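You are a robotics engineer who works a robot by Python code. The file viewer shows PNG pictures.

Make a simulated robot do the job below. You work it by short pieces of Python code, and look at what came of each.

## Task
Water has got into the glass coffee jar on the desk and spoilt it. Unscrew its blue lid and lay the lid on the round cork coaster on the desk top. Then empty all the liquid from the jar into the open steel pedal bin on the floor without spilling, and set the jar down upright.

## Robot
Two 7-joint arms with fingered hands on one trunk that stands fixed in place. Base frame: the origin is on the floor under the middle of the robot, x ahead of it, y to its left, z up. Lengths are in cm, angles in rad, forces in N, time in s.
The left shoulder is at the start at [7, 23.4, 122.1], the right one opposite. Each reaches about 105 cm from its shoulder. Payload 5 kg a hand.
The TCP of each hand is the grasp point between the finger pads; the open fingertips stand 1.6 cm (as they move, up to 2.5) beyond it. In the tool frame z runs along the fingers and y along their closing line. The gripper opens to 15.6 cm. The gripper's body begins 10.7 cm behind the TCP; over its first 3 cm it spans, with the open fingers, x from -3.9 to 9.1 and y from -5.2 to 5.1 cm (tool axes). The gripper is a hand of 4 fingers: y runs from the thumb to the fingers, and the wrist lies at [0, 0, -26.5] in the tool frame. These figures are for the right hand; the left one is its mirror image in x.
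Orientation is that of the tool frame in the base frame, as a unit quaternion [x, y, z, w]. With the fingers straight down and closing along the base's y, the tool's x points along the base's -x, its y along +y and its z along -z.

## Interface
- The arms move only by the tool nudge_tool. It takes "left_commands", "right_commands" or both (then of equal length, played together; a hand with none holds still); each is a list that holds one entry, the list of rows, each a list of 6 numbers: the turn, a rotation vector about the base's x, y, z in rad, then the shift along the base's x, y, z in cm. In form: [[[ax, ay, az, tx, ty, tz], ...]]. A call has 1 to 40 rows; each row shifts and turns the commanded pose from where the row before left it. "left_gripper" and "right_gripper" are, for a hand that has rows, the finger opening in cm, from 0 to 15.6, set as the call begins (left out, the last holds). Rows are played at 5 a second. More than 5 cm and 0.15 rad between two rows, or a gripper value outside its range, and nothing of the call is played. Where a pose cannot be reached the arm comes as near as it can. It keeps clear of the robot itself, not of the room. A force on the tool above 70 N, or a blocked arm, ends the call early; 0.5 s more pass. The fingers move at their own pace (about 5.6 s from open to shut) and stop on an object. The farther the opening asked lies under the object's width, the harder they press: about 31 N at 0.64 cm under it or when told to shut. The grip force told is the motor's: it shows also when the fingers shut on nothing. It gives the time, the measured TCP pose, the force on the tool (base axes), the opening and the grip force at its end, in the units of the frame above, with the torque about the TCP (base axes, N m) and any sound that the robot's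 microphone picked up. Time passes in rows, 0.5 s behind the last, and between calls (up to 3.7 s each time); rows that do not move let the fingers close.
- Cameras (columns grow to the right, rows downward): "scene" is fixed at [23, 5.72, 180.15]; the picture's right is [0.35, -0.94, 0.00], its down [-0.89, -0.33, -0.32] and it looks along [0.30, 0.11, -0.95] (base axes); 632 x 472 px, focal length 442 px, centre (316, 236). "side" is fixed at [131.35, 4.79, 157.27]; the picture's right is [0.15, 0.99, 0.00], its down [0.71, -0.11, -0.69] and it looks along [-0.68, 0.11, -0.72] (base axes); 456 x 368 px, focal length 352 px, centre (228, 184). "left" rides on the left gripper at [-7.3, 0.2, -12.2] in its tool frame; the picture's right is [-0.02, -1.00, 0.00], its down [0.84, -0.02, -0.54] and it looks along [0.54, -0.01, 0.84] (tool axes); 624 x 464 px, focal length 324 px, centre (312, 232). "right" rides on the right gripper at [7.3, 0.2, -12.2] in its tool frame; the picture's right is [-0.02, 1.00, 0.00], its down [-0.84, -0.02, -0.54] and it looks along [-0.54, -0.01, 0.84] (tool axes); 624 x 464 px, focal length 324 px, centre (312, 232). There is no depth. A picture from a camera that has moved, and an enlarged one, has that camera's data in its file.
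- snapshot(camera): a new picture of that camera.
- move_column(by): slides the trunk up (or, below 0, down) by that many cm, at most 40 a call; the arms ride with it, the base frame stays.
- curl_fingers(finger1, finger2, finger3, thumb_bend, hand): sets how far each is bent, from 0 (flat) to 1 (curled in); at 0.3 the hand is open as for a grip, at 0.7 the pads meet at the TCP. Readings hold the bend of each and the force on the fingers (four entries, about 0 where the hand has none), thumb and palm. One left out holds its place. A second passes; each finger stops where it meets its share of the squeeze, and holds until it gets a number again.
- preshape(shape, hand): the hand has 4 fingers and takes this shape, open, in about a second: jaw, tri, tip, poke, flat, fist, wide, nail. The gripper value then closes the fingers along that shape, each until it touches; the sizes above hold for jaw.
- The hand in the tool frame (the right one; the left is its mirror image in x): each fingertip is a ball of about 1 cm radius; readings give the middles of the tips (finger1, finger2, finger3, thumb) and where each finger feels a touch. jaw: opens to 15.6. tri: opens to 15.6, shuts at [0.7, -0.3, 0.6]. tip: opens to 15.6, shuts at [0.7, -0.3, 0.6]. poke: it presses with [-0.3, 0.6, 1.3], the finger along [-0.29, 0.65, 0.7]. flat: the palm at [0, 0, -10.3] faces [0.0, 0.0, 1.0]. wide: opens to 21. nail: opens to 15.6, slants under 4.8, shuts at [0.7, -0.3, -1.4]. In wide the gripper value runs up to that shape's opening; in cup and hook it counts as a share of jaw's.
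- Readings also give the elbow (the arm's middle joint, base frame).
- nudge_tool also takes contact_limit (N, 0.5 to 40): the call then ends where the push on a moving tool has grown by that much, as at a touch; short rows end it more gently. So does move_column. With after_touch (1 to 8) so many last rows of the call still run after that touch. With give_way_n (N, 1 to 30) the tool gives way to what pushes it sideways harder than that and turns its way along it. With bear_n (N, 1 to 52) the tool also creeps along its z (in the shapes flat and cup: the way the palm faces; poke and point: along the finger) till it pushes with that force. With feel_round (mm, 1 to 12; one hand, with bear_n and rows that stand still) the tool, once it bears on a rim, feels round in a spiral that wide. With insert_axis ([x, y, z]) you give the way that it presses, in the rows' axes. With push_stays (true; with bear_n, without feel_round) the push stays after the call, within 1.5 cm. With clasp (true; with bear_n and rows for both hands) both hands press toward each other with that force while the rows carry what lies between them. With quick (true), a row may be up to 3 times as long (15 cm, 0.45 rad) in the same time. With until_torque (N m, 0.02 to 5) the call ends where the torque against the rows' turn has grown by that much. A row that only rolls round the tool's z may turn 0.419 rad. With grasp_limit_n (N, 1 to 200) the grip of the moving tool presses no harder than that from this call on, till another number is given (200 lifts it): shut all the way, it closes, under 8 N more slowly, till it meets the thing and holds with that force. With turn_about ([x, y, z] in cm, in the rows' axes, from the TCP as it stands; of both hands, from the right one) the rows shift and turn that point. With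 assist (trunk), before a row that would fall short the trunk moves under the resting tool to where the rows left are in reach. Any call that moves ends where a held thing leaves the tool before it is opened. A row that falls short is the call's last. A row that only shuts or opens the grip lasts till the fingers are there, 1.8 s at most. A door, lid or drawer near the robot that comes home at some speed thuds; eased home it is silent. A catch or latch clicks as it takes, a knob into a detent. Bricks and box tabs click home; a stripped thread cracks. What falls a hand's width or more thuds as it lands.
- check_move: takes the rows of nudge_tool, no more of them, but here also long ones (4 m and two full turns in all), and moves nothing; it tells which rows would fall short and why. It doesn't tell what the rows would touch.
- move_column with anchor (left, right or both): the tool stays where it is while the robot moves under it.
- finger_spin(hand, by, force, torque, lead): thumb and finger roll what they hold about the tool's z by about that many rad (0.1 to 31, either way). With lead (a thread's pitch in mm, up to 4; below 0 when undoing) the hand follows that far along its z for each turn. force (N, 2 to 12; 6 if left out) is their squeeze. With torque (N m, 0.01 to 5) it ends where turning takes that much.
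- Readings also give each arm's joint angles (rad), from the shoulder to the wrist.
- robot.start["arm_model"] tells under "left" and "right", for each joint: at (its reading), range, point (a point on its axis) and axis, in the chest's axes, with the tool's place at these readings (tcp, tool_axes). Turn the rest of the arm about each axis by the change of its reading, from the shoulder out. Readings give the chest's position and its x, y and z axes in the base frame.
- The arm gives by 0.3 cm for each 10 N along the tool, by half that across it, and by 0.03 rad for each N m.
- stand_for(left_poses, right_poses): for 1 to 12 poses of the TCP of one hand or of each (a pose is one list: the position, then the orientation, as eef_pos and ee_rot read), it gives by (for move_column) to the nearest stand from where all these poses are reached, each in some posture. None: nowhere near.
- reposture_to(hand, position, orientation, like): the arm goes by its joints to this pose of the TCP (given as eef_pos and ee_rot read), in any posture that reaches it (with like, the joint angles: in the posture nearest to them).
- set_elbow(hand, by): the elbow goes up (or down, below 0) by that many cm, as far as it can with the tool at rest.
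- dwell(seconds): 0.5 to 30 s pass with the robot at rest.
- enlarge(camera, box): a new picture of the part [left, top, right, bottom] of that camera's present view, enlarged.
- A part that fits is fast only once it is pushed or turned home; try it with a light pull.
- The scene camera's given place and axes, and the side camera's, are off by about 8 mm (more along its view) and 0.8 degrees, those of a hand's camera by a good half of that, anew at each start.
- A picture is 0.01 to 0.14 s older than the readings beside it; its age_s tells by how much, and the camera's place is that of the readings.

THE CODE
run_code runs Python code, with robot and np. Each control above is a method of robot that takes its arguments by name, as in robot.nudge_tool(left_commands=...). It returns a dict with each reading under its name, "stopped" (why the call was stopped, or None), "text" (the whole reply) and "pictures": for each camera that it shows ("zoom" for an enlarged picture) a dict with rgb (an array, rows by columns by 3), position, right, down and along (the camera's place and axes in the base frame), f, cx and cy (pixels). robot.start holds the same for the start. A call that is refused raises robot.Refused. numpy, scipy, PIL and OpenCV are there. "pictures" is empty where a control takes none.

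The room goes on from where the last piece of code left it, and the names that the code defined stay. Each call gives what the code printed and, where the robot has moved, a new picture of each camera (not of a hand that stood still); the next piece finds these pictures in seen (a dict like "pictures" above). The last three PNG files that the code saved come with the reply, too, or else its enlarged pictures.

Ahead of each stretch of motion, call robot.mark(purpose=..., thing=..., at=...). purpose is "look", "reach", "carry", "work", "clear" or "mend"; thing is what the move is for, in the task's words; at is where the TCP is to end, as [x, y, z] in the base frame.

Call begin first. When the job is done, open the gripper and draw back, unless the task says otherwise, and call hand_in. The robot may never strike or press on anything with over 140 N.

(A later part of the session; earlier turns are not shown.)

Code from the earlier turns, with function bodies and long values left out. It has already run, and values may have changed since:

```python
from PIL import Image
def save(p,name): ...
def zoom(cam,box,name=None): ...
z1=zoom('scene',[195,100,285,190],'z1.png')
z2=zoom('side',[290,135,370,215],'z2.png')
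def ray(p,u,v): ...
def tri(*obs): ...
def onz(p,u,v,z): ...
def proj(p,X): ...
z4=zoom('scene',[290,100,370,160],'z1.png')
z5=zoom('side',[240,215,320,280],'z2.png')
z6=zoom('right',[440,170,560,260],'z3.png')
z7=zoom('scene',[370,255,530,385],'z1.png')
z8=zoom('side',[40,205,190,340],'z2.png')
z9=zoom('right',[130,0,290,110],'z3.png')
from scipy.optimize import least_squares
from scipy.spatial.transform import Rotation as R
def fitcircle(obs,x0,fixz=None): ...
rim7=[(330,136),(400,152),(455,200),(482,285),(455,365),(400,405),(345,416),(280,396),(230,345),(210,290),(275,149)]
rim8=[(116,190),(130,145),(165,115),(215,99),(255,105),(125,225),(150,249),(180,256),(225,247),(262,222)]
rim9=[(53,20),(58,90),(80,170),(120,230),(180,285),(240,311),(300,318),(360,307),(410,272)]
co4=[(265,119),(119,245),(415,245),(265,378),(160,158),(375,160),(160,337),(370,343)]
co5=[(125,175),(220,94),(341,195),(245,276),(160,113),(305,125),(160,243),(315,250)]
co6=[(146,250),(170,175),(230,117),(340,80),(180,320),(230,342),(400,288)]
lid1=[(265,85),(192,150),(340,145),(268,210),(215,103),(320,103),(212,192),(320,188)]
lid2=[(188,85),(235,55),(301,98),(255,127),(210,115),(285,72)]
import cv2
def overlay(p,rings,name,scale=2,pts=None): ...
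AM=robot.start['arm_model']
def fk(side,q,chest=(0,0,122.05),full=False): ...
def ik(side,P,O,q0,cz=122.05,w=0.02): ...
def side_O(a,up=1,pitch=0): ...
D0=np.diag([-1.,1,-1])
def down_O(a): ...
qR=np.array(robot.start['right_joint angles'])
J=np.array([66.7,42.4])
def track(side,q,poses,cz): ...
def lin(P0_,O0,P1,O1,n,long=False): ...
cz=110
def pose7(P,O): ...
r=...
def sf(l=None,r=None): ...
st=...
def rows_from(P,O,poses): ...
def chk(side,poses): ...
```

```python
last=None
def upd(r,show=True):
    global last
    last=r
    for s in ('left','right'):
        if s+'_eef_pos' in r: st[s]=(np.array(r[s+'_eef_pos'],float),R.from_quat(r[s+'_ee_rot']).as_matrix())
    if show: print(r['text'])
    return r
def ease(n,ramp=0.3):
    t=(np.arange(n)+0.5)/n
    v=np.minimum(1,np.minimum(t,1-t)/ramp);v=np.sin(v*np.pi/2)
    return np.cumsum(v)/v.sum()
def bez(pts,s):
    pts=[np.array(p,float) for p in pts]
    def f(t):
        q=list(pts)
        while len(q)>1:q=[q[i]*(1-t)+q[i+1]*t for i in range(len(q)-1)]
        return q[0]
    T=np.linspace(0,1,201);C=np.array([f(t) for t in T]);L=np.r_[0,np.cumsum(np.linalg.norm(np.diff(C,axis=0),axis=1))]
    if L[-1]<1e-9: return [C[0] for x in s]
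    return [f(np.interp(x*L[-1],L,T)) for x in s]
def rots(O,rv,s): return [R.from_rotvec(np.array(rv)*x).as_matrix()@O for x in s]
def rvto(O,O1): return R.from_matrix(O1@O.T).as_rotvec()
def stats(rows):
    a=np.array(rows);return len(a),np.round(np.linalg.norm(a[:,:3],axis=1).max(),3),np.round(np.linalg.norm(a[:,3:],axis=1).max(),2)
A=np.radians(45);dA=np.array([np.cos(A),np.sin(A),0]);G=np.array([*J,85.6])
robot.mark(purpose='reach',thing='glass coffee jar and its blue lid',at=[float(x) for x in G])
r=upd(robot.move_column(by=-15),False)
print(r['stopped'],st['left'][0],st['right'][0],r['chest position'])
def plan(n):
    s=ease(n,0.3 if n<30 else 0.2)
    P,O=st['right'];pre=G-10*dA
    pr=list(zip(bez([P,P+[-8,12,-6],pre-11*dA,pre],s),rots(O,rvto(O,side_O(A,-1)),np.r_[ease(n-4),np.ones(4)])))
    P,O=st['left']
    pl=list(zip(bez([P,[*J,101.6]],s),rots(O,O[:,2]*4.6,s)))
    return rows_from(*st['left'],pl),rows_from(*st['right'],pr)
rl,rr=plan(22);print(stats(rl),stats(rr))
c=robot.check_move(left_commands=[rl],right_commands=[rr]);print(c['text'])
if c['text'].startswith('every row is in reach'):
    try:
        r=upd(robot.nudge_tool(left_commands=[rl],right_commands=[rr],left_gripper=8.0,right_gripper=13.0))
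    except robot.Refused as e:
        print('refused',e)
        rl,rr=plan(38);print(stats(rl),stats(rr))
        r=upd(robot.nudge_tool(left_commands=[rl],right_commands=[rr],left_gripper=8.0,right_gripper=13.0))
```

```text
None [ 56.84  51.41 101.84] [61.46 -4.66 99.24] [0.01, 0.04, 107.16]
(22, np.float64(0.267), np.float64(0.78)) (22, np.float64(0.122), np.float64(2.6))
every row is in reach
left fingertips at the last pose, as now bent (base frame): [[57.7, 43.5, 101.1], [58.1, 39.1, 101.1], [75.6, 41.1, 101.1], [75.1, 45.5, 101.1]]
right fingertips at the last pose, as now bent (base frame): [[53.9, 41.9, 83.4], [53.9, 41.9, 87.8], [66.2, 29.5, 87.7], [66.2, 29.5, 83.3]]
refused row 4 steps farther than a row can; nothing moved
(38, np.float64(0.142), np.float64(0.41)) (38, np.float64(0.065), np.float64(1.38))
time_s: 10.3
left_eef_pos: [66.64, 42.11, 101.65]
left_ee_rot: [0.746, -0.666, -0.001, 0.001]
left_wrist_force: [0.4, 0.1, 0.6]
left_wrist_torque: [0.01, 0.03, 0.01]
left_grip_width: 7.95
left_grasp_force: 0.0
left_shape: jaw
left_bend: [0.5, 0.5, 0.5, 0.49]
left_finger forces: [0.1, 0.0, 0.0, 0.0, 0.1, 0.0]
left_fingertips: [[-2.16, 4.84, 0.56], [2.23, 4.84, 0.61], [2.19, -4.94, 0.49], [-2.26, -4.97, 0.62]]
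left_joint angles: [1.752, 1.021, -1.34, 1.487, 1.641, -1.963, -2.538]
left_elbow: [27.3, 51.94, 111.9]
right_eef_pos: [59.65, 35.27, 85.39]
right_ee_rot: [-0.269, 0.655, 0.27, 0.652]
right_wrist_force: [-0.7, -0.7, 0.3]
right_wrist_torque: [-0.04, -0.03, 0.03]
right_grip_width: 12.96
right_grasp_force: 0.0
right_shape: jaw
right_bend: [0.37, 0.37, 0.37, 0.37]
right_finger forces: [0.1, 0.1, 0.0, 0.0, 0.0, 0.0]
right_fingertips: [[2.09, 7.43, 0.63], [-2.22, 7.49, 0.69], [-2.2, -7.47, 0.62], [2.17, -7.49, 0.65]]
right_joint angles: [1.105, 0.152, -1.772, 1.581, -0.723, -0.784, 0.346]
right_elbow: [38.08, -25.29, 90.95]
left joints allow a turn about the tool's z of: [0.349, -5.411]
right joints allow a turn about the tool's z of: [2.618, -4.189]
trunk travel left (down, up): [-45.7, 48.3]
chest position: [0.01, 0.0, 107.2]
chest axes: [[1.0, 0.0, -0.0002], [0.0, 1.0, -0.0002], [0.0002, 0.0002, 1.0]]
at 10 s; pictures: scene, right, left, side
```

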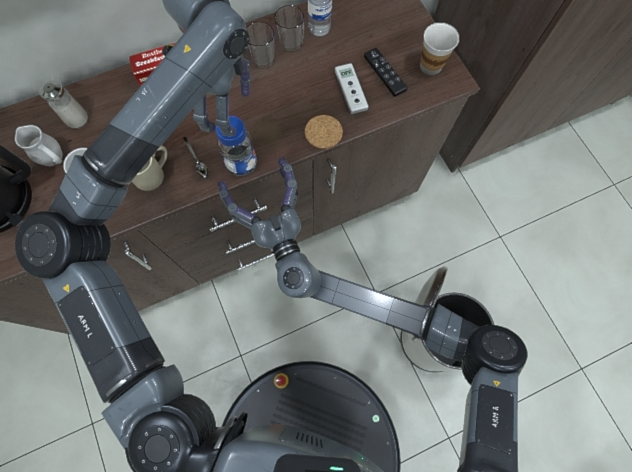

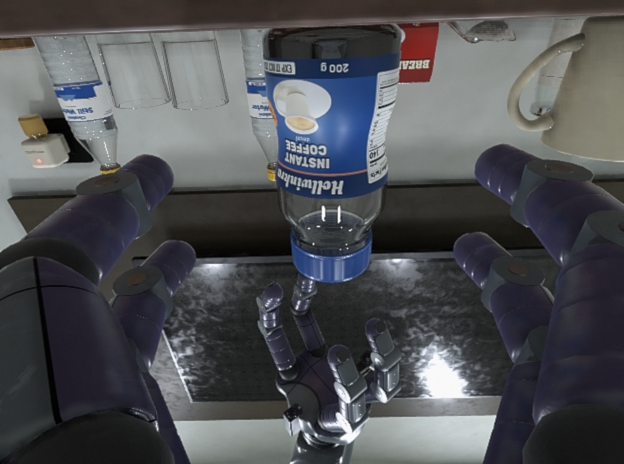

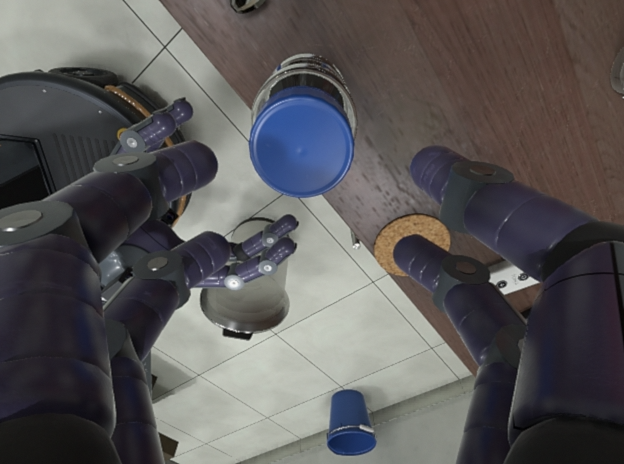

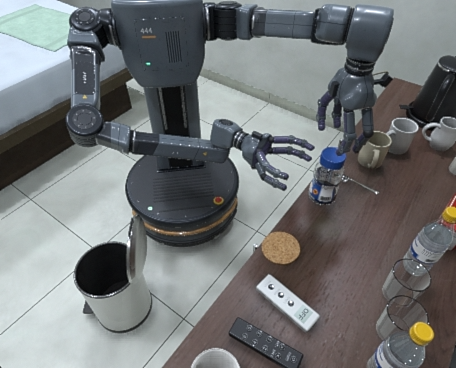

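```python
P1=dict(seen);R1=last
def tips(r,s,ideal=True):
    P=np.array(r[s+'_eef_pos']);O=R.from_quat(r[s+'_ee_rot']).as_matrix();T=np.array(r[s+'_fingertips'])
    return P+T@O.T
def overlay2(p,rings,balls,name,scale=2):
    im=cv2.resize(np.ascontiguousarray(p['rgb']),None,fx=scale,fy=scale,interpolation=cv2.INTER_CUBIC)
    t=np.linspace(0,2*np.pi,61)
    for (x,y,z,r) in rings:
        X=np.stack([x+r*np.cos(t),y+r*np.sin(t),z+0*t],1)
        for q in proj(p,X)*scale: cv2.circle(im,(int(round(q[0])),int(round(q[1]))),1,(255,255,0),-1)
    for b in balls:
        d=b-np.array(p['position']);d/=np.linalg.norm(d)
        if d@np.array(p['along'])<0.1: continue
        e1=np.cross(d,[0.3,0.2,1]);e1/=np.linalg.norm(e1);e2=np.cross(d,e1)
        X=b+np.outer(np.cos(t[::2]),e1)+np.outer(np.sin(t[::2]),e2)
        for q in proj(p,X)*scale: cv2.circle(im,(int(round(q[0])),int(round(q[1]))),1,(255,60,0),-1)
    Image.fromarray(im).save(name)
balls=np.r_[tips(R1,'left'),tips(R1,'right')]
prof=[(95.5,3.12),(92.9,3.15),(89.5,4.05),(85.6,3.8),(81.5,4.05),(78.6,3.7)]
rings=[(*J,z,r) for z,r in prof]+[(82.3,26.1,79,4.95),(54.5,-31.1,36.3,12.25)]
overlay2(P1['right'],rings,balls,'z1.png')
overlay2(P1['left'],rings,balls,'z2.png')
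zr=zoom('right',[150,10,520,290]);overlay2(zr,[],[],'z3.png')
print({a:(np.round(b,4).tolist() if a!='rgb' else b.shape) for a,b in zr.items()})
```

```text
{'position': [50.85, 26.9, 78.02], 'right': [-0.7056, 0.7081, 0.0287], 'down': [-0.367, -0.3998, 0.8399], 'along': [0.6062, 0.5821, 0.5419], 'f': 537.7, 'cx': 273.9, 'cy': 367.9, 'age_s': 0.026, 'rgb': (464, 624, 3)}
at 10 s; pictures: z1.png, z2.png, z3.png
```

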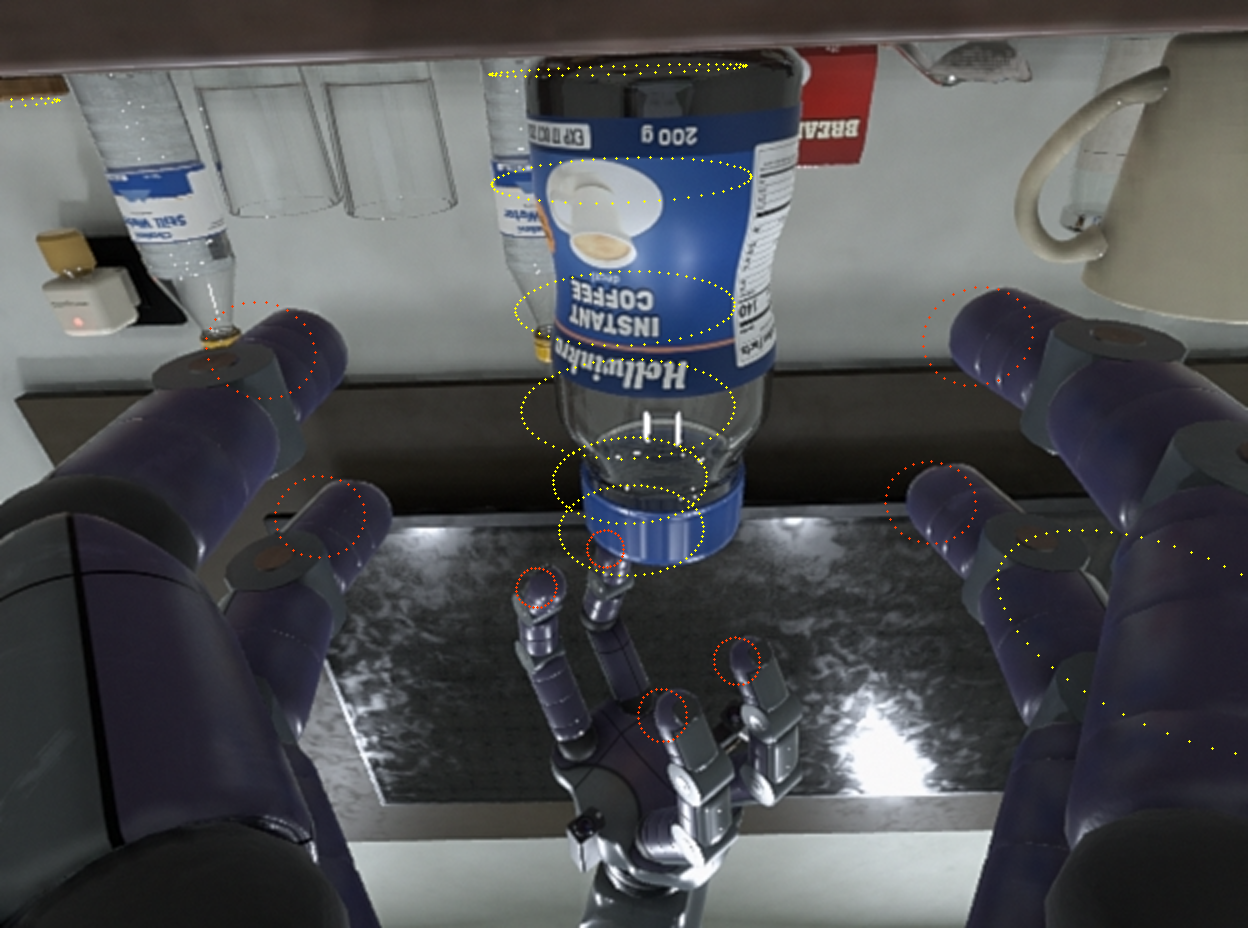

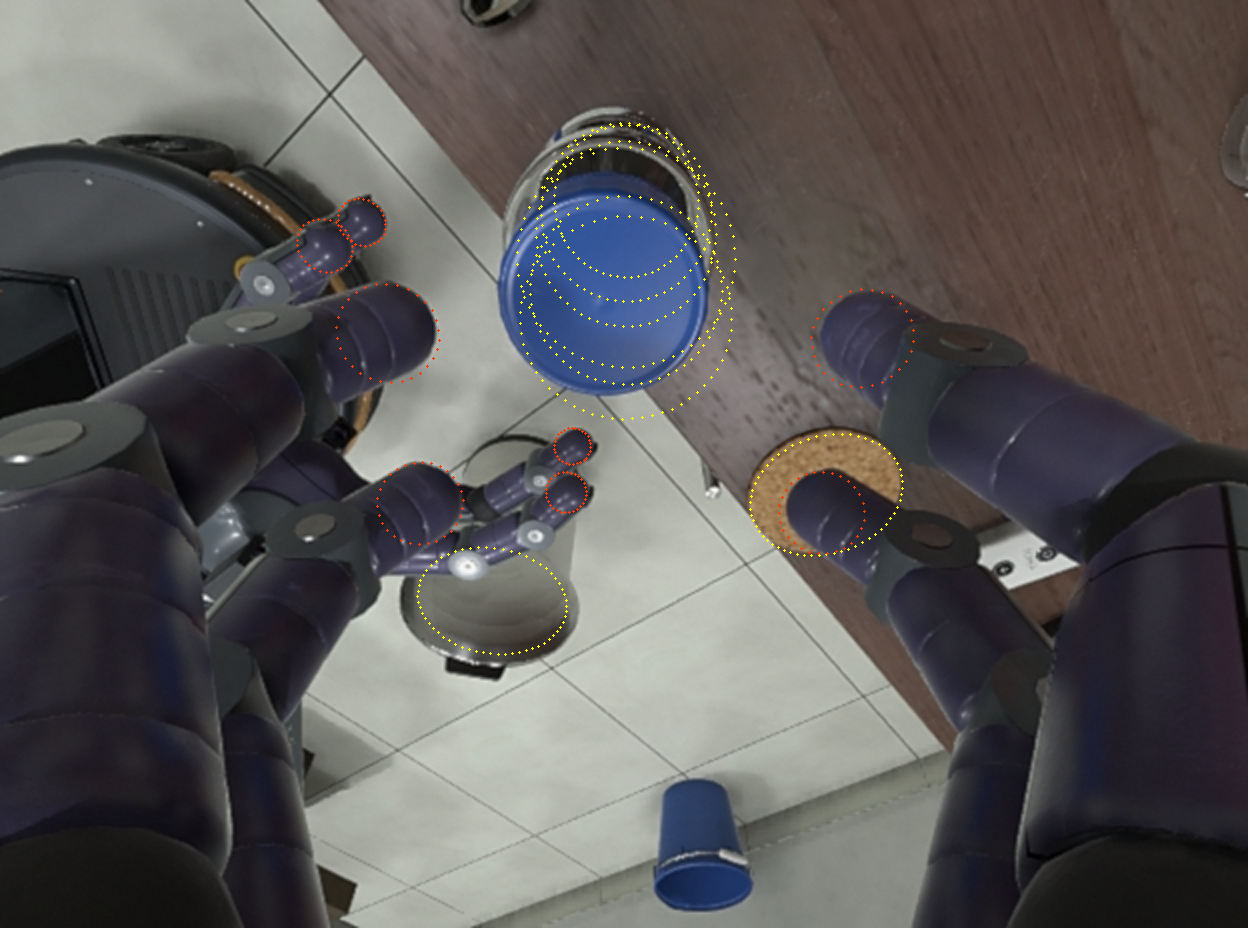

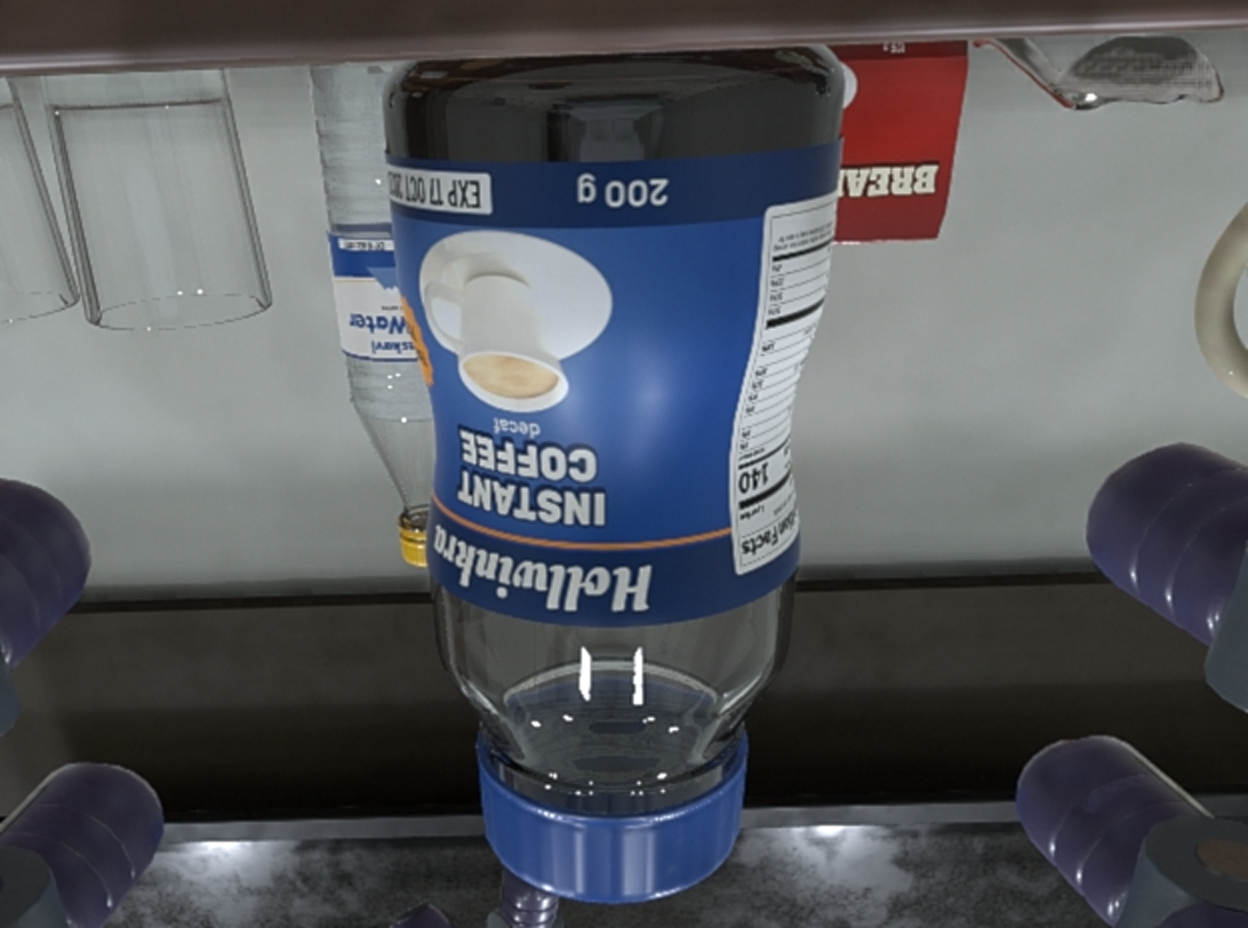

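```python
def corr(p,c):
    B=np.stack([p['right'],p['down'],p['along']],1).astype(float)
    B2=B@R.from_rotvec(c[3:]).as_matrix()
    q=dict(p);q['position']=np.array(p['position'])+B@c[:3];q['right'],q['down'],q['along']=B2.T
    return q
def itips(r,s):
    P=np.array(r[s+'_eef_pos']);O=R.from_quat(r[s+'_ee_rot']).as_matrix();T=np.array(r[s+'_fingertips'])
    T[:,0]=np.sign(T[:,0])*2.2;T[:2,1]=T[:2,1].mean();T[2:,1]=T[2:,1].mean();T[:,2]=T[:,2].mean()
    return P+T@O.T
balls=np.r_[itips(R1,'left'),itips(R1,'right')]
silR=np.array([(303,311),(347,355),(335,322),(338,385),(951,335),(1000,289),(965,303),(958,362),(352,481),(390,518),(380,492),(907,503),(947,464),(918,476)])/2
cenR=np.array([(541,587),(745,660),(670,713),(608,548)])/2
silL=np.array([(388,283),(436,330),(422,296),(425,362),(821,335),(868,292),(835,304),(828,366),(421,463),(461,503),(449,474),(787,510),(825,472),(798,483)])/2
cenL=np.array([(362,221),(326,246),(574,446),(567,492)])/2
lidL=np.array([(499,292),(709,292),(604,395),(530,367),(678,366),(604,190)])/2
lidRtop=np.array([(615,904),(540,888),(690,884),(495,852),(732,845)])/2
lidRbot=np.array([(615,817),(540,803),(690,800),(490,772),(738,764)])/2
coL=np.array([(750,497),(780,448),(835,428),(885,445),(902,480),(770,540),(810,554)])/2
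ci={'scene':0,'side':1,'left':2,'right':3}
def dball(p,u,v):
    o,d=ray(p,u,v);return np.linalg.norm(np.cross(balls-o,d),axis=1).min()
tt=np.linspace(0,2*np.pi,721)
def dring(p,pts,x,y,z,r):
    X=np.stack([x+r*np.cos(tt),y+r*np.sin(tt),z+0*tt],1);q=proj(p,X);out=[]
    dist=np.linalg.norm(np.array([x,y,z])-p['position'])
    for uv in pts:
        i=np.argmin(np.linalg.norm(q[:-1]-uv,axis=1));tn=q[i+1]-q[i];tn/=np.linalg.norm(tn);e=np.array(uv)-q[i]
        out.append((e[0]*tn[1]-e[1]*tn[0])*dist/p['f'])
    return np.array(out)
def res(x):
    C=x[:24].reshape(4,6);jar=x[24:29];co=x[29:33];bn=x[33:37];o=[]
    for i in range(4):
        k=1 if i<2 else 0.6
        o+=list(C[i,:3]/(0.6*k));o+=list(C[i,3:]/(0.009*k))
    pr=corr(P1['right'],C[3]);pl=corr(P1['left'],C[2])
    for p,sil,cen in ((pr,silR,cenR),(pl,silL,cenL)):
        o+=[(dball(p,*uv)-x[37])/0.05 for uv in sil]
        for uv in cen:
            q=proj(p,balls);i=np.argmin(np.linalg.norm(q-uv,axis=1));o+=list((q[i]-uv)/2.0)
    for p,pts in ((corr(z1,C[0]),lid1),(corr(z2,C[1]),lid2),(pl,lidL),(corr(zr,C[3]),lidRtop)): o+=list(dring(p,pts,*jar[:4])/0.07)
    o+=list(dring(corr(zr,C[3]),lidRbot,jar[0],jar[1],jar[4],jar[3])/0.07)
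    for p,pts in ((corr(z4,C[0]),co4),(corr(z5,C[1]),co5),(corr(z6,C[3]),co6),(pl,coL)): o+=list(dring(p,pts,*co)/0.15)
    for p,pts in ((corr(z7,C[0]),rim7),(corr(z8,C[1]),rim8),(corr(z9,C[3]),rim9)): o+=list(dring(p,pts,*bn)/0.3)
    return np.array(o)
x0=np.r_[np.zeros(24),66.2,42.9,95.3,3.1,92.7,82.3,26.1,79,5,54.5,-31,36.3,12.2,0.95]
sol=least_squares(res,x0);X=sol.x
CC={k:X[:24].reshape(4,6)[i] for k,i in ci.items()}
print(np.round(X[:24].reshape(4,6),3));print('jar',X[24:29].round(2),'coaster',X[29:33].round(2),'bin',X[33:37].round(2),X[37],np.std(sol.fun))
J=X[24:26].copy();LIDTOP=X[26];LIDBOT=X[28];CO=X[29:32].copy();BIN=X[33:37].copy()
p=corr(zr,CC['right'])
for uv in [(405,62),(386,95),(386,155),(396,250),(416,330),(432,400),(436,450),(427,530),(434,600),(446,680),(478,735),(825,46),(843,80),(842,140),(833,230),(815,310),(796,390),(791,440),(800,520),(796,600),(780,675),(748,715)]:
    o,d=ray(p,uv[0]/2,uv[1]/2);t=((J-o[:2])@d[:2])/(d[:2]@d[:2]);Q=o+t*d;print(uv,'z %.2f r %.2f'%(Q[2],np.linalg.norm(Q[:2]-J)))
for uv in [(20,76),(600,52),(1220,27)]:
    o,d=ray(p,uv[0]/2,uv[1]/2);t=(103-o[0]-o[1])/(d[0]+d[1]);print('desk edge',(o+t*d).round(2))
```

```text
[[-0.347  0.366 -0.783 -0.004  0.    -0.012]
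 [ 0.229 -0.215  0.482 -0.004 -0.007 -0.006]
 [-0.027  0.032  0.245  0.002 -0.004  0.002]
 [-0.741 -0.068 -0.26  -0.002  0.007  0.004]]
jar [65.91 42.71 94.71  3.13 92.18] coaster [81.99 26.17 78.71  4.97] bin [ 54.31 -31.78  34.97  12.37] 0.9516996448300792 0.6003603001183474
(405, 62) z 78.06 r 3.59
(386, 95) z 78.52 r 3.96
(386, 155) z 79.43 r 4.06
(396, 250) z 80.97 r 4.05
(416, 330) z 82.41 r 3.82
(432, 400) z 83.76 r 3.63
(436, 450) z 84.77 r 3.63
(427, 530) z 86.45 r 3.97
(434, 600) z 88.09 r 3.96
(446, 680) z 90.14 r 3.86
(478, 735) z 91.78 r 3.22
(825, 46) z 78.03 r 3.56
(843, 80) z 78.51 r 3.91
(842, 140) z 79.40 r 4.00
(833, 230) z 80.81 r 4.01
(815, 310) z 82.18 r 3.83
(796, 390) z 83.67 r 3.63
(791, 440) z 84.65 r 3.62
(800, 520) z 86.30 r 3.96
(796, 600) z 88.11 r 4.05
(780, 675) z 90.00 r 3.87
(748, 715) z 91.20 r 3.24
desk edge [69.25 33.75 78.02]
desk edge [63.4  39.6  77.97]
desk edge [57.24 45.76 77.93]
at 10 s; pictures: none, as the robot has not moved
```

```python
DESK=78.0
G=np.array([*J,84.0])+0.1*dA
robot.mark(purpose='reach',thing='glass coffee jar',at=[float(x) for x in G])
P,O=st['right'];s=ease(8,0.4)
pr=list(zip(bez([P,G-5*dA,G],s),rots(O,rvto(O,side_O(A,-1)),s)))
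rr=rows_from(P,O,pr);print(stats(rr))
r=upd(robot.nudge_tool(right_commands=[rr],right_gripper=10.0),False)
print(r['stopped'],r['right_eef_pos'],r['right_wrist_force'],r['right_finger forces'])
if r['stopped'] is None and np.linalg.norm(r['right_wrist_force'])<3:
    r=upd(robot.nudge_tool(right_commands=[[[0]*6]*2],right_gripper=6.5))
```

```text
(8, np.float64(0.001), np.float64(1.74))
None [66.07, 42.89, 84.23] [0.8, 0.0, -0.6] [0.1, 0.0, 0.0, 0.0, 0.0, 0.0]
time_s: 13.7
left_eef_pos: [66.65, 42.13, 101.63]
left_ee_rot: [0.746, -0.666, -0.001, 0.001]
left_wrist_force: [0.8, 0.2, 0.3]
left_mean force: [-0.07, -0.16, -0.18]
left_wrist_torque: [0.05, -0.01, 0.0]
left_grip_width: 7.95
left_grasp_force: 0.1
left_shape: jaw
left_bend: [0.5, 0.5, 0.5, 0.49]
left_finger forces: [0.0, 0.0, 0.1, 0.0, 0.0, 0.1]
left_fingertips: [[-2.16, 4.84, 0.56], [2.23, 4.84, 0.61], [2.19, -4.94, 0.49], [-2.26, -4.97, 0.62]]
left_joint angles: [1.754, 1.021, -1.34, 1.485, 1.641, -1.965, -2.536]
left_elbow: [27.68, 51.52, 111.89]
right_eef_pos: [66.1, 42.89, 84.2]
right_ee_rot: [-0.268, 0.652, 0.269, 0.656]
right_wrist_force: [0.9, 0.7, -0.3]
right_mean force: [0.29, 0.5, 0.23]
right_wrist_torque: [0.03, -0.02, -0.05]
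right_grip_width: 6.86
right_grasp_force: 17.9
right_shape: jaw
right_bend: [0.52, 0.53, 0.53, 0.52]
right_finger forces: [16.9, 16.6, 16.0, 0.1, 16.7, 0.0]
right_fingertips: [[2.17, 4.37, 0.52], [-2.24, 4.45, 0.58], [-2.19, -4.35, 0.6], [2.21, -4.36, 0.63]]
right_touch: [[2.33, 3.76, 0.45], [-2.31, 3.74, 0.42], [-2.33, -3.74, 0.37], [2.3, -3.89, 0.01]]
right_joint angles: [1.11, -0.098, -1.745, 1.154, -0.81, -0.63, 0.508]
right_elbow: [37.69, -16.84, 91.24]
right joints allow a turn about the tool's z of: [2.094, -2.793]
trunk travel left (down, up): [-45.7, 48.3]
chest position: [-0.02, 0.11, 107.18]
chest axes: [[1.0, 0.0, -0.0003], [0.0, 1.0, -0.0004], [0.0003, 0.0004, 1.0]]
at 14 s; pictures: scene, right, side
```

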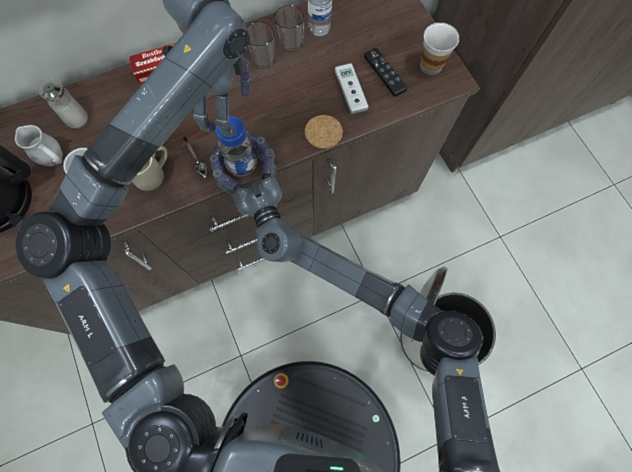

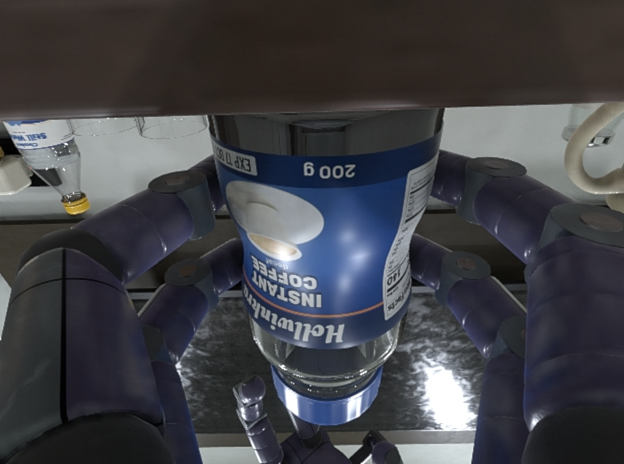

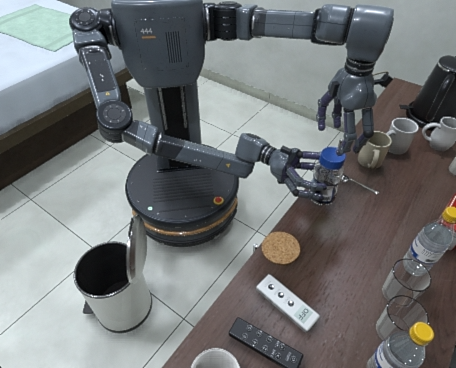

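```python
def bluemask(p):
    h=cv2.cvtColor(np.ascontiguousarray(p['rgb']),cv2.COLOR_RGB2HSV)
    m=((h[...,0]>102)&(h[...,0]<118)&(h[...,1]>110)&(h[...,2]>70)).astype(np.uint8)
    return cv2.morphologyEx(m,cv2.MORPH_CLOSE,np.ones((5,5),np.uint8))
def blob(m):
    n,l,s_,c=cv2.connectedComponentsWithStats(m);i=1+np.argmax(s_[1:,4]);return s_[i],c[i]
pl=robot.snapshot(camera='left')['pictures']['left']
print(blob(bluemask(P1['left'])),blob(bluemask(pl)),P1['left']['position'],pl['position'])
rings=[(*J,LIDTOP,3.13),(*J,LIDBOT,3.13),(*CO,4.97)]
b=np.r_[itips(last,'left'),itips(last,'right')]
overlay2(corr(pl,CC['left']),rings,b,'z1.png')
overlay2(corr(seen['right'],CC['right']),rings,b,'z2.png')
PR_grip=seen['right']
```

```text
(array([ 249,   86,  105,  111, 8451], dtype=int32), array([300.25559105, 141.95562655])) (array([ 248,   87,  104,  113, 8590], dtype=int32), array([298.26996508, 143.80628638])) [ 65.76  49.4  113.81] [ 65.76  49.42 113.79]
at 14 s; pictures: z1.png, z2.png
```

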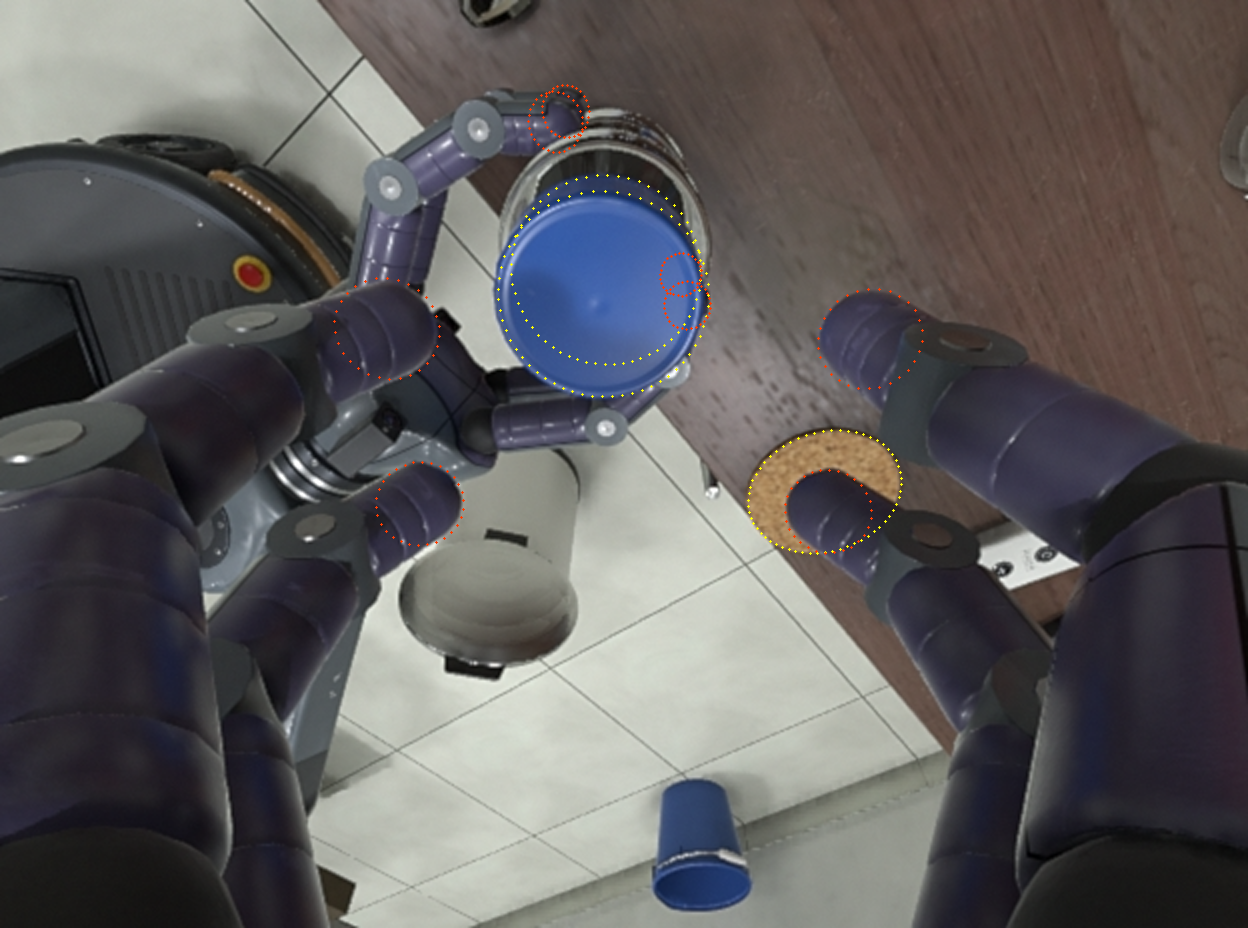

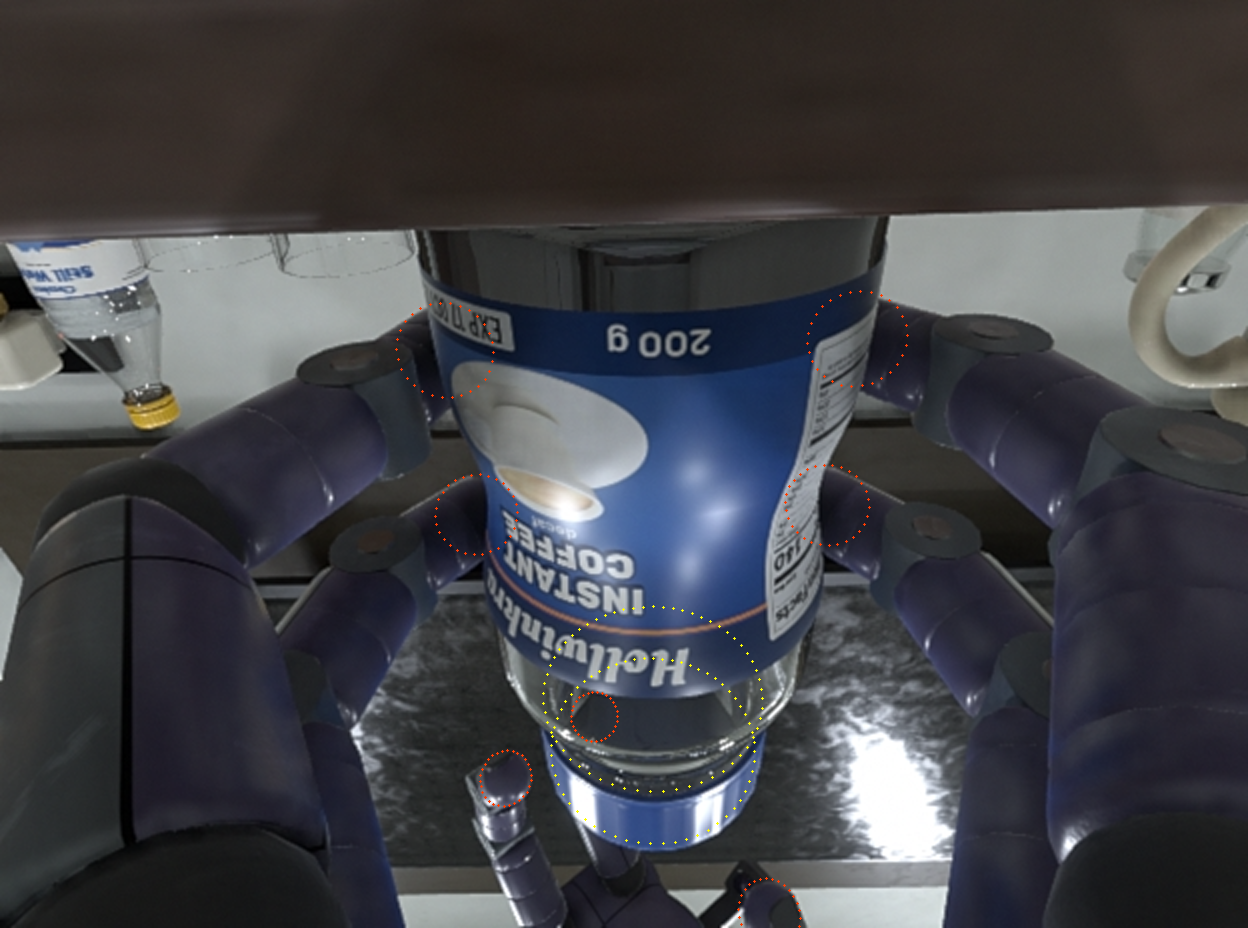

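```python
L=np.array([65.87,42.65,94.15])
robot.mark(purpose='reach',thing='blue lid',at=[float(x) for x in L])
P,O=st['left'];s=ease(8,0.4)
yawL=-4.6-0.28
pl_=list(zip(bez([P,L+[0,0,4.5],L],s),rots(O,rvto(O,down_O(yawL)),s)))
rl=rows_from(P,O,pl_);print(stats(rl))
c=robot.check_move(left_commands=[rl]);print(c['text'])
r=upd(robot.nudge_tool(left_commands=[rl],right_commands=[[[0]*6]*len(rl)],left_gripper=7.0,right_gripper=5.3),False)
def brief(r,keys=('eef_pos','wrist_force','mean force','wrist_torque','grip_width','grasp_force','finger forces','touch')):
    print('t',r.get('time_s'),'stopped',r['stopped'])
    for s_ in ('left','right'): print(' ',s_,{k:r.get(s_+'_'+k) for k in keys if s_+'_'+k in r})
    for l in r['text'].split('\n'):
        if 'sound' in l or 'heard' in l: print(l)
brief(r)
if r['stopped'] is None and np.linalg.norm(r['left_wrist_force'])<3 and np.linalg.norm(st['left'][0]-L)<0.35:
    r=upd(robot.nudge_tool(left_commands=[[[0]*6]*2],left_gripper=2.8))
```

```text
(8, np.float64(0.049), np.float64(1.32))
every row is in reach
left fingertips at the last pose, as now bent (base frame): [[61.4, 45.7, 93.5], [60.6, 41.4, 93.5], [70.3, 39.7, 93.5], [71.1, 44.0, 93.5]]
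t 15.8 stopped None
  left {'eef_pos': [65.77, 42.74, 94.0], 'wrist_force': [0.6, -0.5, 0.8], 'wrist_torque': [0.0, -0.04, 0.02], 'grip_width': 6.88, 'grasp_force': 0.0, 'finger forces': [0.1, 0.0, 0.0, 0.0, 0.0, 0.0]}
  right {'eef_pos': [66.07, 42.87, 84.2], 'wrist_force': [-0.2, -1.0, -0.1], 'wrist_torque': [0.01, 0.06, 0.04], 'grip_width': 6.77, 'grasp_force': 31.1, 'finger forces': [26.0, 26.0, 24.6, 0.0, 25.7, 0.1], 'touch': [[2.3, 3.84, 0.4], [-2.37, 3.67, 0.39], [-2.35, -3.59, 0.36], [2.33, -3.76, 0.12]]}
time_s: 18.0
left_eef_pos: [65.8, 42.73, 94.0]
left_ee_rot: [-0.643, 0.766, -0.001, -0.001]
left_wrist_force: [0.6, 0.7, -2.6]
left_mean force: [-0.27, -0.12, -0.01]
left_wrist_torque: [0.0, 0.02, -0.07]
left_grip_width: 4.5
left_grasp_force: 30.6
left_shape: jaw
left_bend: [0.59, 0.59, 0.59, 0.59]
left_finger forces: [26.7, 28.3, 24.3, 0.0, 26.2, 0.0]
left_fingertips: [[-2.18, 3.11, 0.61], [2.16, 3.26, 0.51], [2.23, -3.18, 0.61], [-2.33, -2.92, 0.52]]
left_touch: [[-1.79, 2.68, 0.59], [1.87, 2.72, 0.6], [1.78, -2.78, 0.6], [-1.99, -2.42, 0.51]]
left_joint angles: [1.658, 1.117, -1.382, 1.609, 1.621, -1.833, -2.812]
left_elbow: [25.53, 53.43, 109.16]
right_eef_pos: [66.03, 42.94, 84.32]
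right_ee_rot: [-0.271, 0.651, 0.274, 0.654]
right_wrist_force: [0.1, -1.1, 1.3]
right_mean force: [0.3, 0.26, 0.13]
right_wrist_torque: [0.06, -0.01, 0.07]
right_grip_width: 6.78
right_grasp_force: 30.5
right_shape: jaw
right_bend: [0.53, 0.53, 0.53, 0.52]
right_finger forces: [26.1, 25.8, 24.8, 0.0, 26.5, 0.0]
right_fingertips: [[2.17, 4.37, 0.52], [-2.18, 4.29, 0.62], [-2.19, -4.35, 0.6], [2.17, -4.3, 0.58]]
right_touch: [[2.29, 3.75, 0.39], [-2.31, 3.68, 0.41], [-2.36, -3.65, 0.38], [2.27, -3.93, 0.04]]
right_joint angles: [1.112, -0.096, -1.744, 1.155, -0.815, -0.621, 0.513]
right_elbow: [37.78, -16.68, 91.0]
left joints allow a turn about the tool's z of: [0.175, -5.76]
trunk travel left (down, up): [-45.7, 48.3]
chest position: [0.01, 0.12, 107.18]
chest axes: [[1.0, 0.0, -0.0006], [0.0, 1.0, -0.0005], [0.0006, 0.0005, 1.0]]
at 18 s; pictures: scene, right, left, side
```

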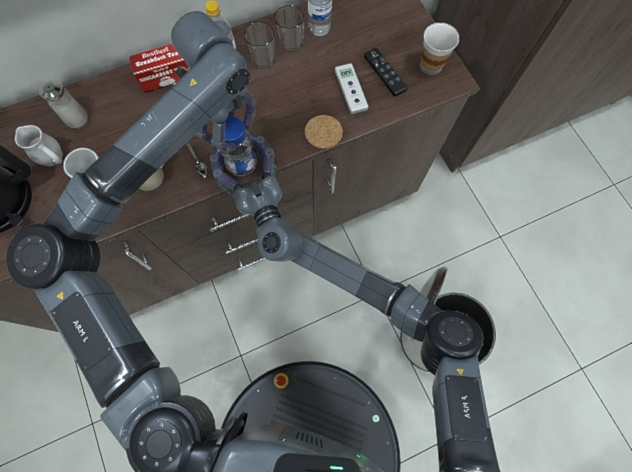

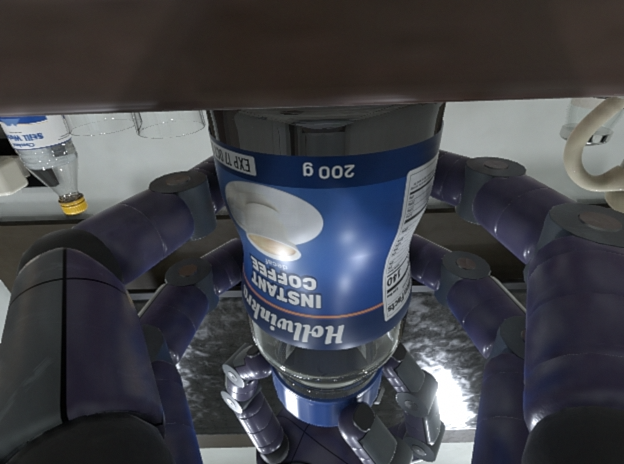

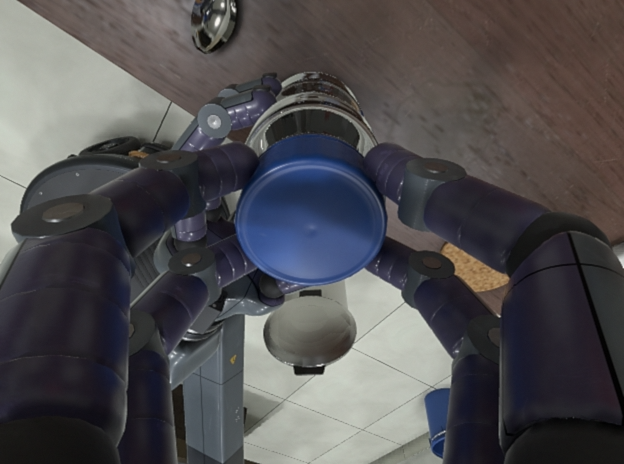

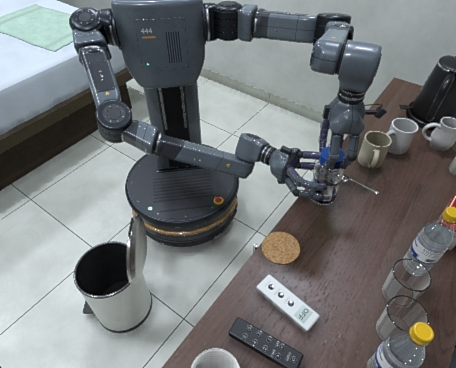

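```python
zl0=zoom('left',[220,120,400,300],'z1.png');PR_grip=seen['right'];R_grip=last
robot.mark(purpose='work',thing='blue lid',at=[65.8,42.7,94.5])
ang=[0.04,0.07,0.1,0.12]+[0.145]*8+[0.1]
rl=[[0,0,a,0,0,a*0.06] for a in ang]
r=upd(robot.nudge_tool(left_commands=[rl]),False);brief(r);print(r['left_joint angles'],r['right_ee_rot'])
turned=sum(ang)
zl1=zoom('left',[220,120,400,300],'z2.png')
```

```text
t 21.1 stopped None
  left {'eef_pos': [65.79, 42.76, 94.04], 'wrist_force': [-2.1, -1.2, -3.6], 'wrist_torque': [-0.04, 0.01, -0.11], 'grip_width': 4.47, 'grasp_force': 30.9, 'finger forces': [27.3, 28.6, 24.9, 0.1, 26.6, 0.1], 'touch': [[-1.84, 2.62, 0.64], [1.89, 2.63, 0.6], [1.79, -2.71, 0.57], [-2.04, -2.44, 0.43]]}
  right {'eef_pos': [66.17, 42.94, 84.22], 'wrist_force': [1.3, 0.8, 3.2], 'wrist_torque': [0.01, 0.11, 0.08], 'grip_width': 6.79, 'grasp_force': 31.0, 'finger forces': [27.4, 27.2, 27.0, 0.0, 27.5, 0.1], 'touch': [[2.37, 3.81, 0.46], [-2.3, 3.68, 0.38], [-2.3, -3.74, 0.38], [2.3, -3.9, 0.03]]}
[1.679, 1.115, -1.403, 1.606, 1.63, -1.833, -1.216] [-0.271, 0.653, 0.272, 0.653]
at 21 s; pictures: scene, right, left, side, z1.png, z2.png
```

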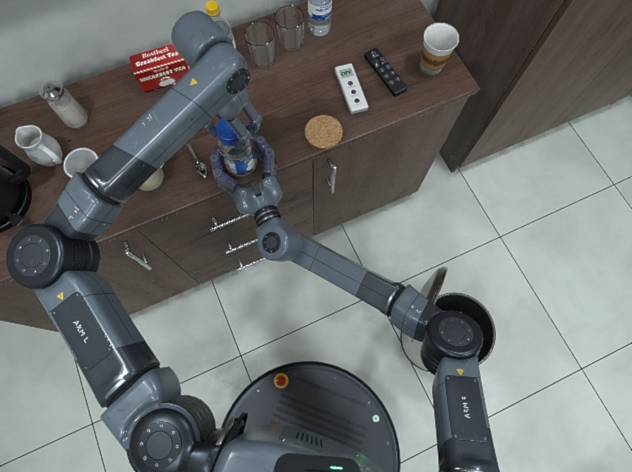

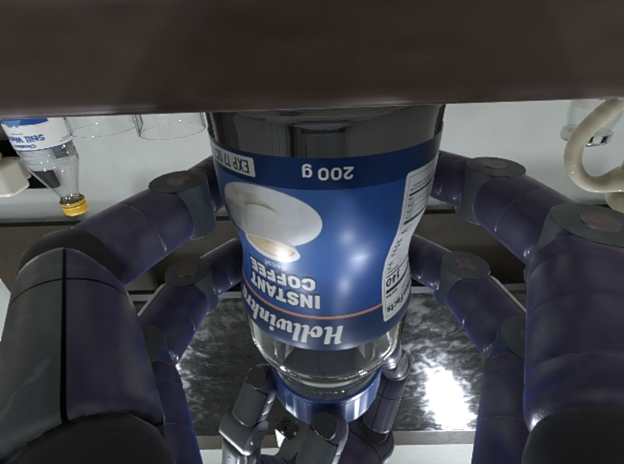

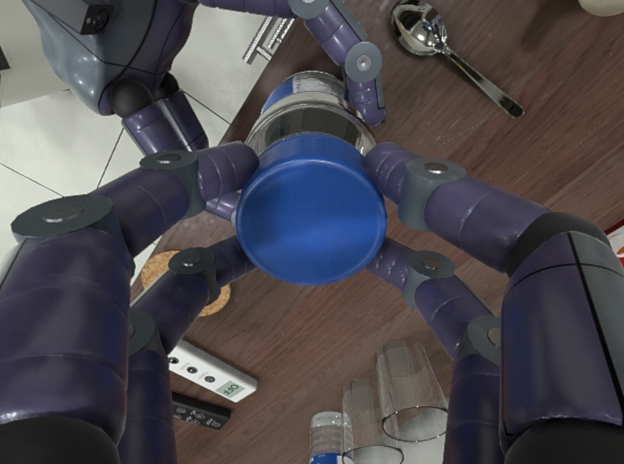

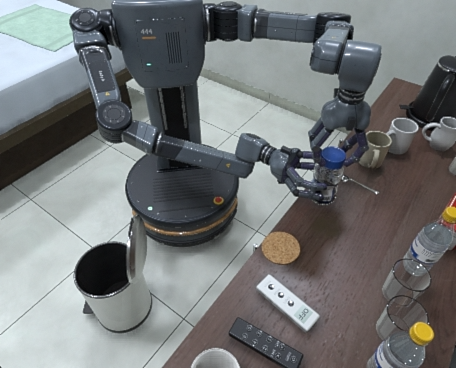

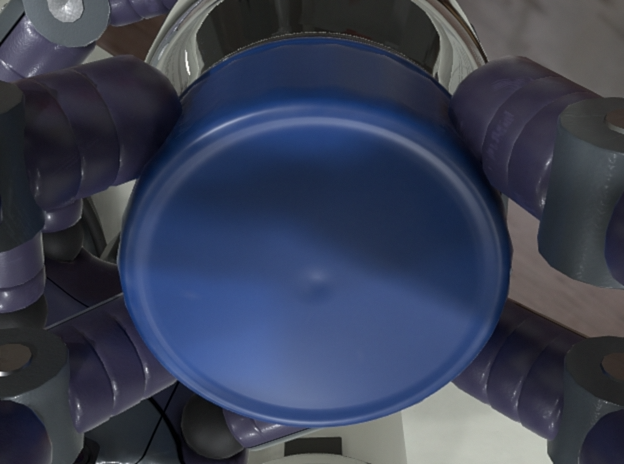

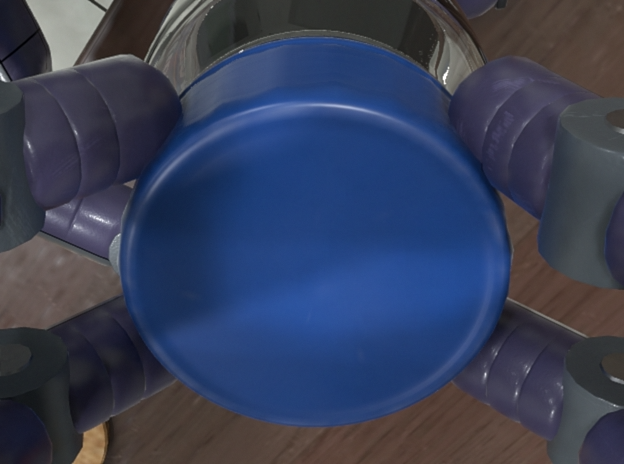

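```python
ang=[0.08]+[0.147]*26+[0.12,0.07]
rl=[[0,0,a,0,0,a*0.055] for a in ang];print(sum(ang))
r=upd(robot.nudge_tool(left_commands=[rl]));turned+=sum(ang)
zl1=zoom('right',[220,320,440,464],'z1.png');zs=zoom('side',[295,133,370,210],'z2.png')
```

```text
4.092
time_s: 27.4
left_eef_pos: [65.74, 42.78, 94.74]
left_ee_rot: [-0.388, 0.922, -0.003, 0.002]
left_wrist_force: [0.1, 0.6, -0.7]
left_wrist_torque: [-0.04, 0.02, 0.02]
left_grip_width: 4.53
left_grasp_force: 30.9
left_shape: jaw
left_bend: [0.59, 0.59, 0.59, 0.59]
left_finger forces: [26.3, 30.6, 27.3, 0.0, 30.8, 0.0]
left_fingertips: [[-2.18, 3.11, 0.61], [2.16, 3.26, 0.51], [2.23, -3.18, 0.61], [-2.25, -3.02, 0.55]]
left_touch: [[-1.81, 2.75, 0.57], [1.91, 2.69, 0.64], [1.77, -2.68, 0.58], [-1.9, -2.53, 0.45]]
left_joint angles: [1.693, 1.119, -1.414, 1.607, 1.637, -1.827, 2.869]
left_elbow: [25.07, 53.71, 109.76]
right_eef_pos: [65.93, 42.91, 84.12]
right_ee_rot: [-0.27, 0.653, 0.271, 0.654]
right_wrist_force: [0.1, 1.3, -0.6]
right_wrist_torque: [-0.02, 0.0, -0.03]
right_grip_width: 6.79
right_grasp_force: 31.1
right_shape: jaw
right_bend: [0.53, 0.53, 0.53, 0.52]
right_finger forces: [28.0, 28.0, 26.3, 0.0, 26.9, 0.0]
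right_fingertips: [[2.17, 4.37, 0.52], [-2.19, 4.37, 0.54], [-2.19, -4.35, 0.6], [2.17, -4.3, 0.58]]
right_touch: [[2.37, 3.82, 0.41], [-2.32, 3.76, 0.42], [-2.25, -3.76, 0.47], [2.2, -3.87, 0.02]]
right_joint angles: [1.108, -0.098, -1.745, 1.152, -0.815, -0.625, 0.513]
right_elbow: [37.62, -16.57, 91.54]
left joints allow a turn about the tool's z of: [5.76, 0.0]
trunk travel left (down, up): [-45.7, 48.3]
chest position: [-0.07, 0.02, 107.19]
chest axes: [[1.0, 0.0, -0.0001], [0.0, 1.0, -0.0005], [0.0001, 0.0005, 1.0]]
at 27 s; pictures: scene, right, left, side, z1.png, z2.png
```

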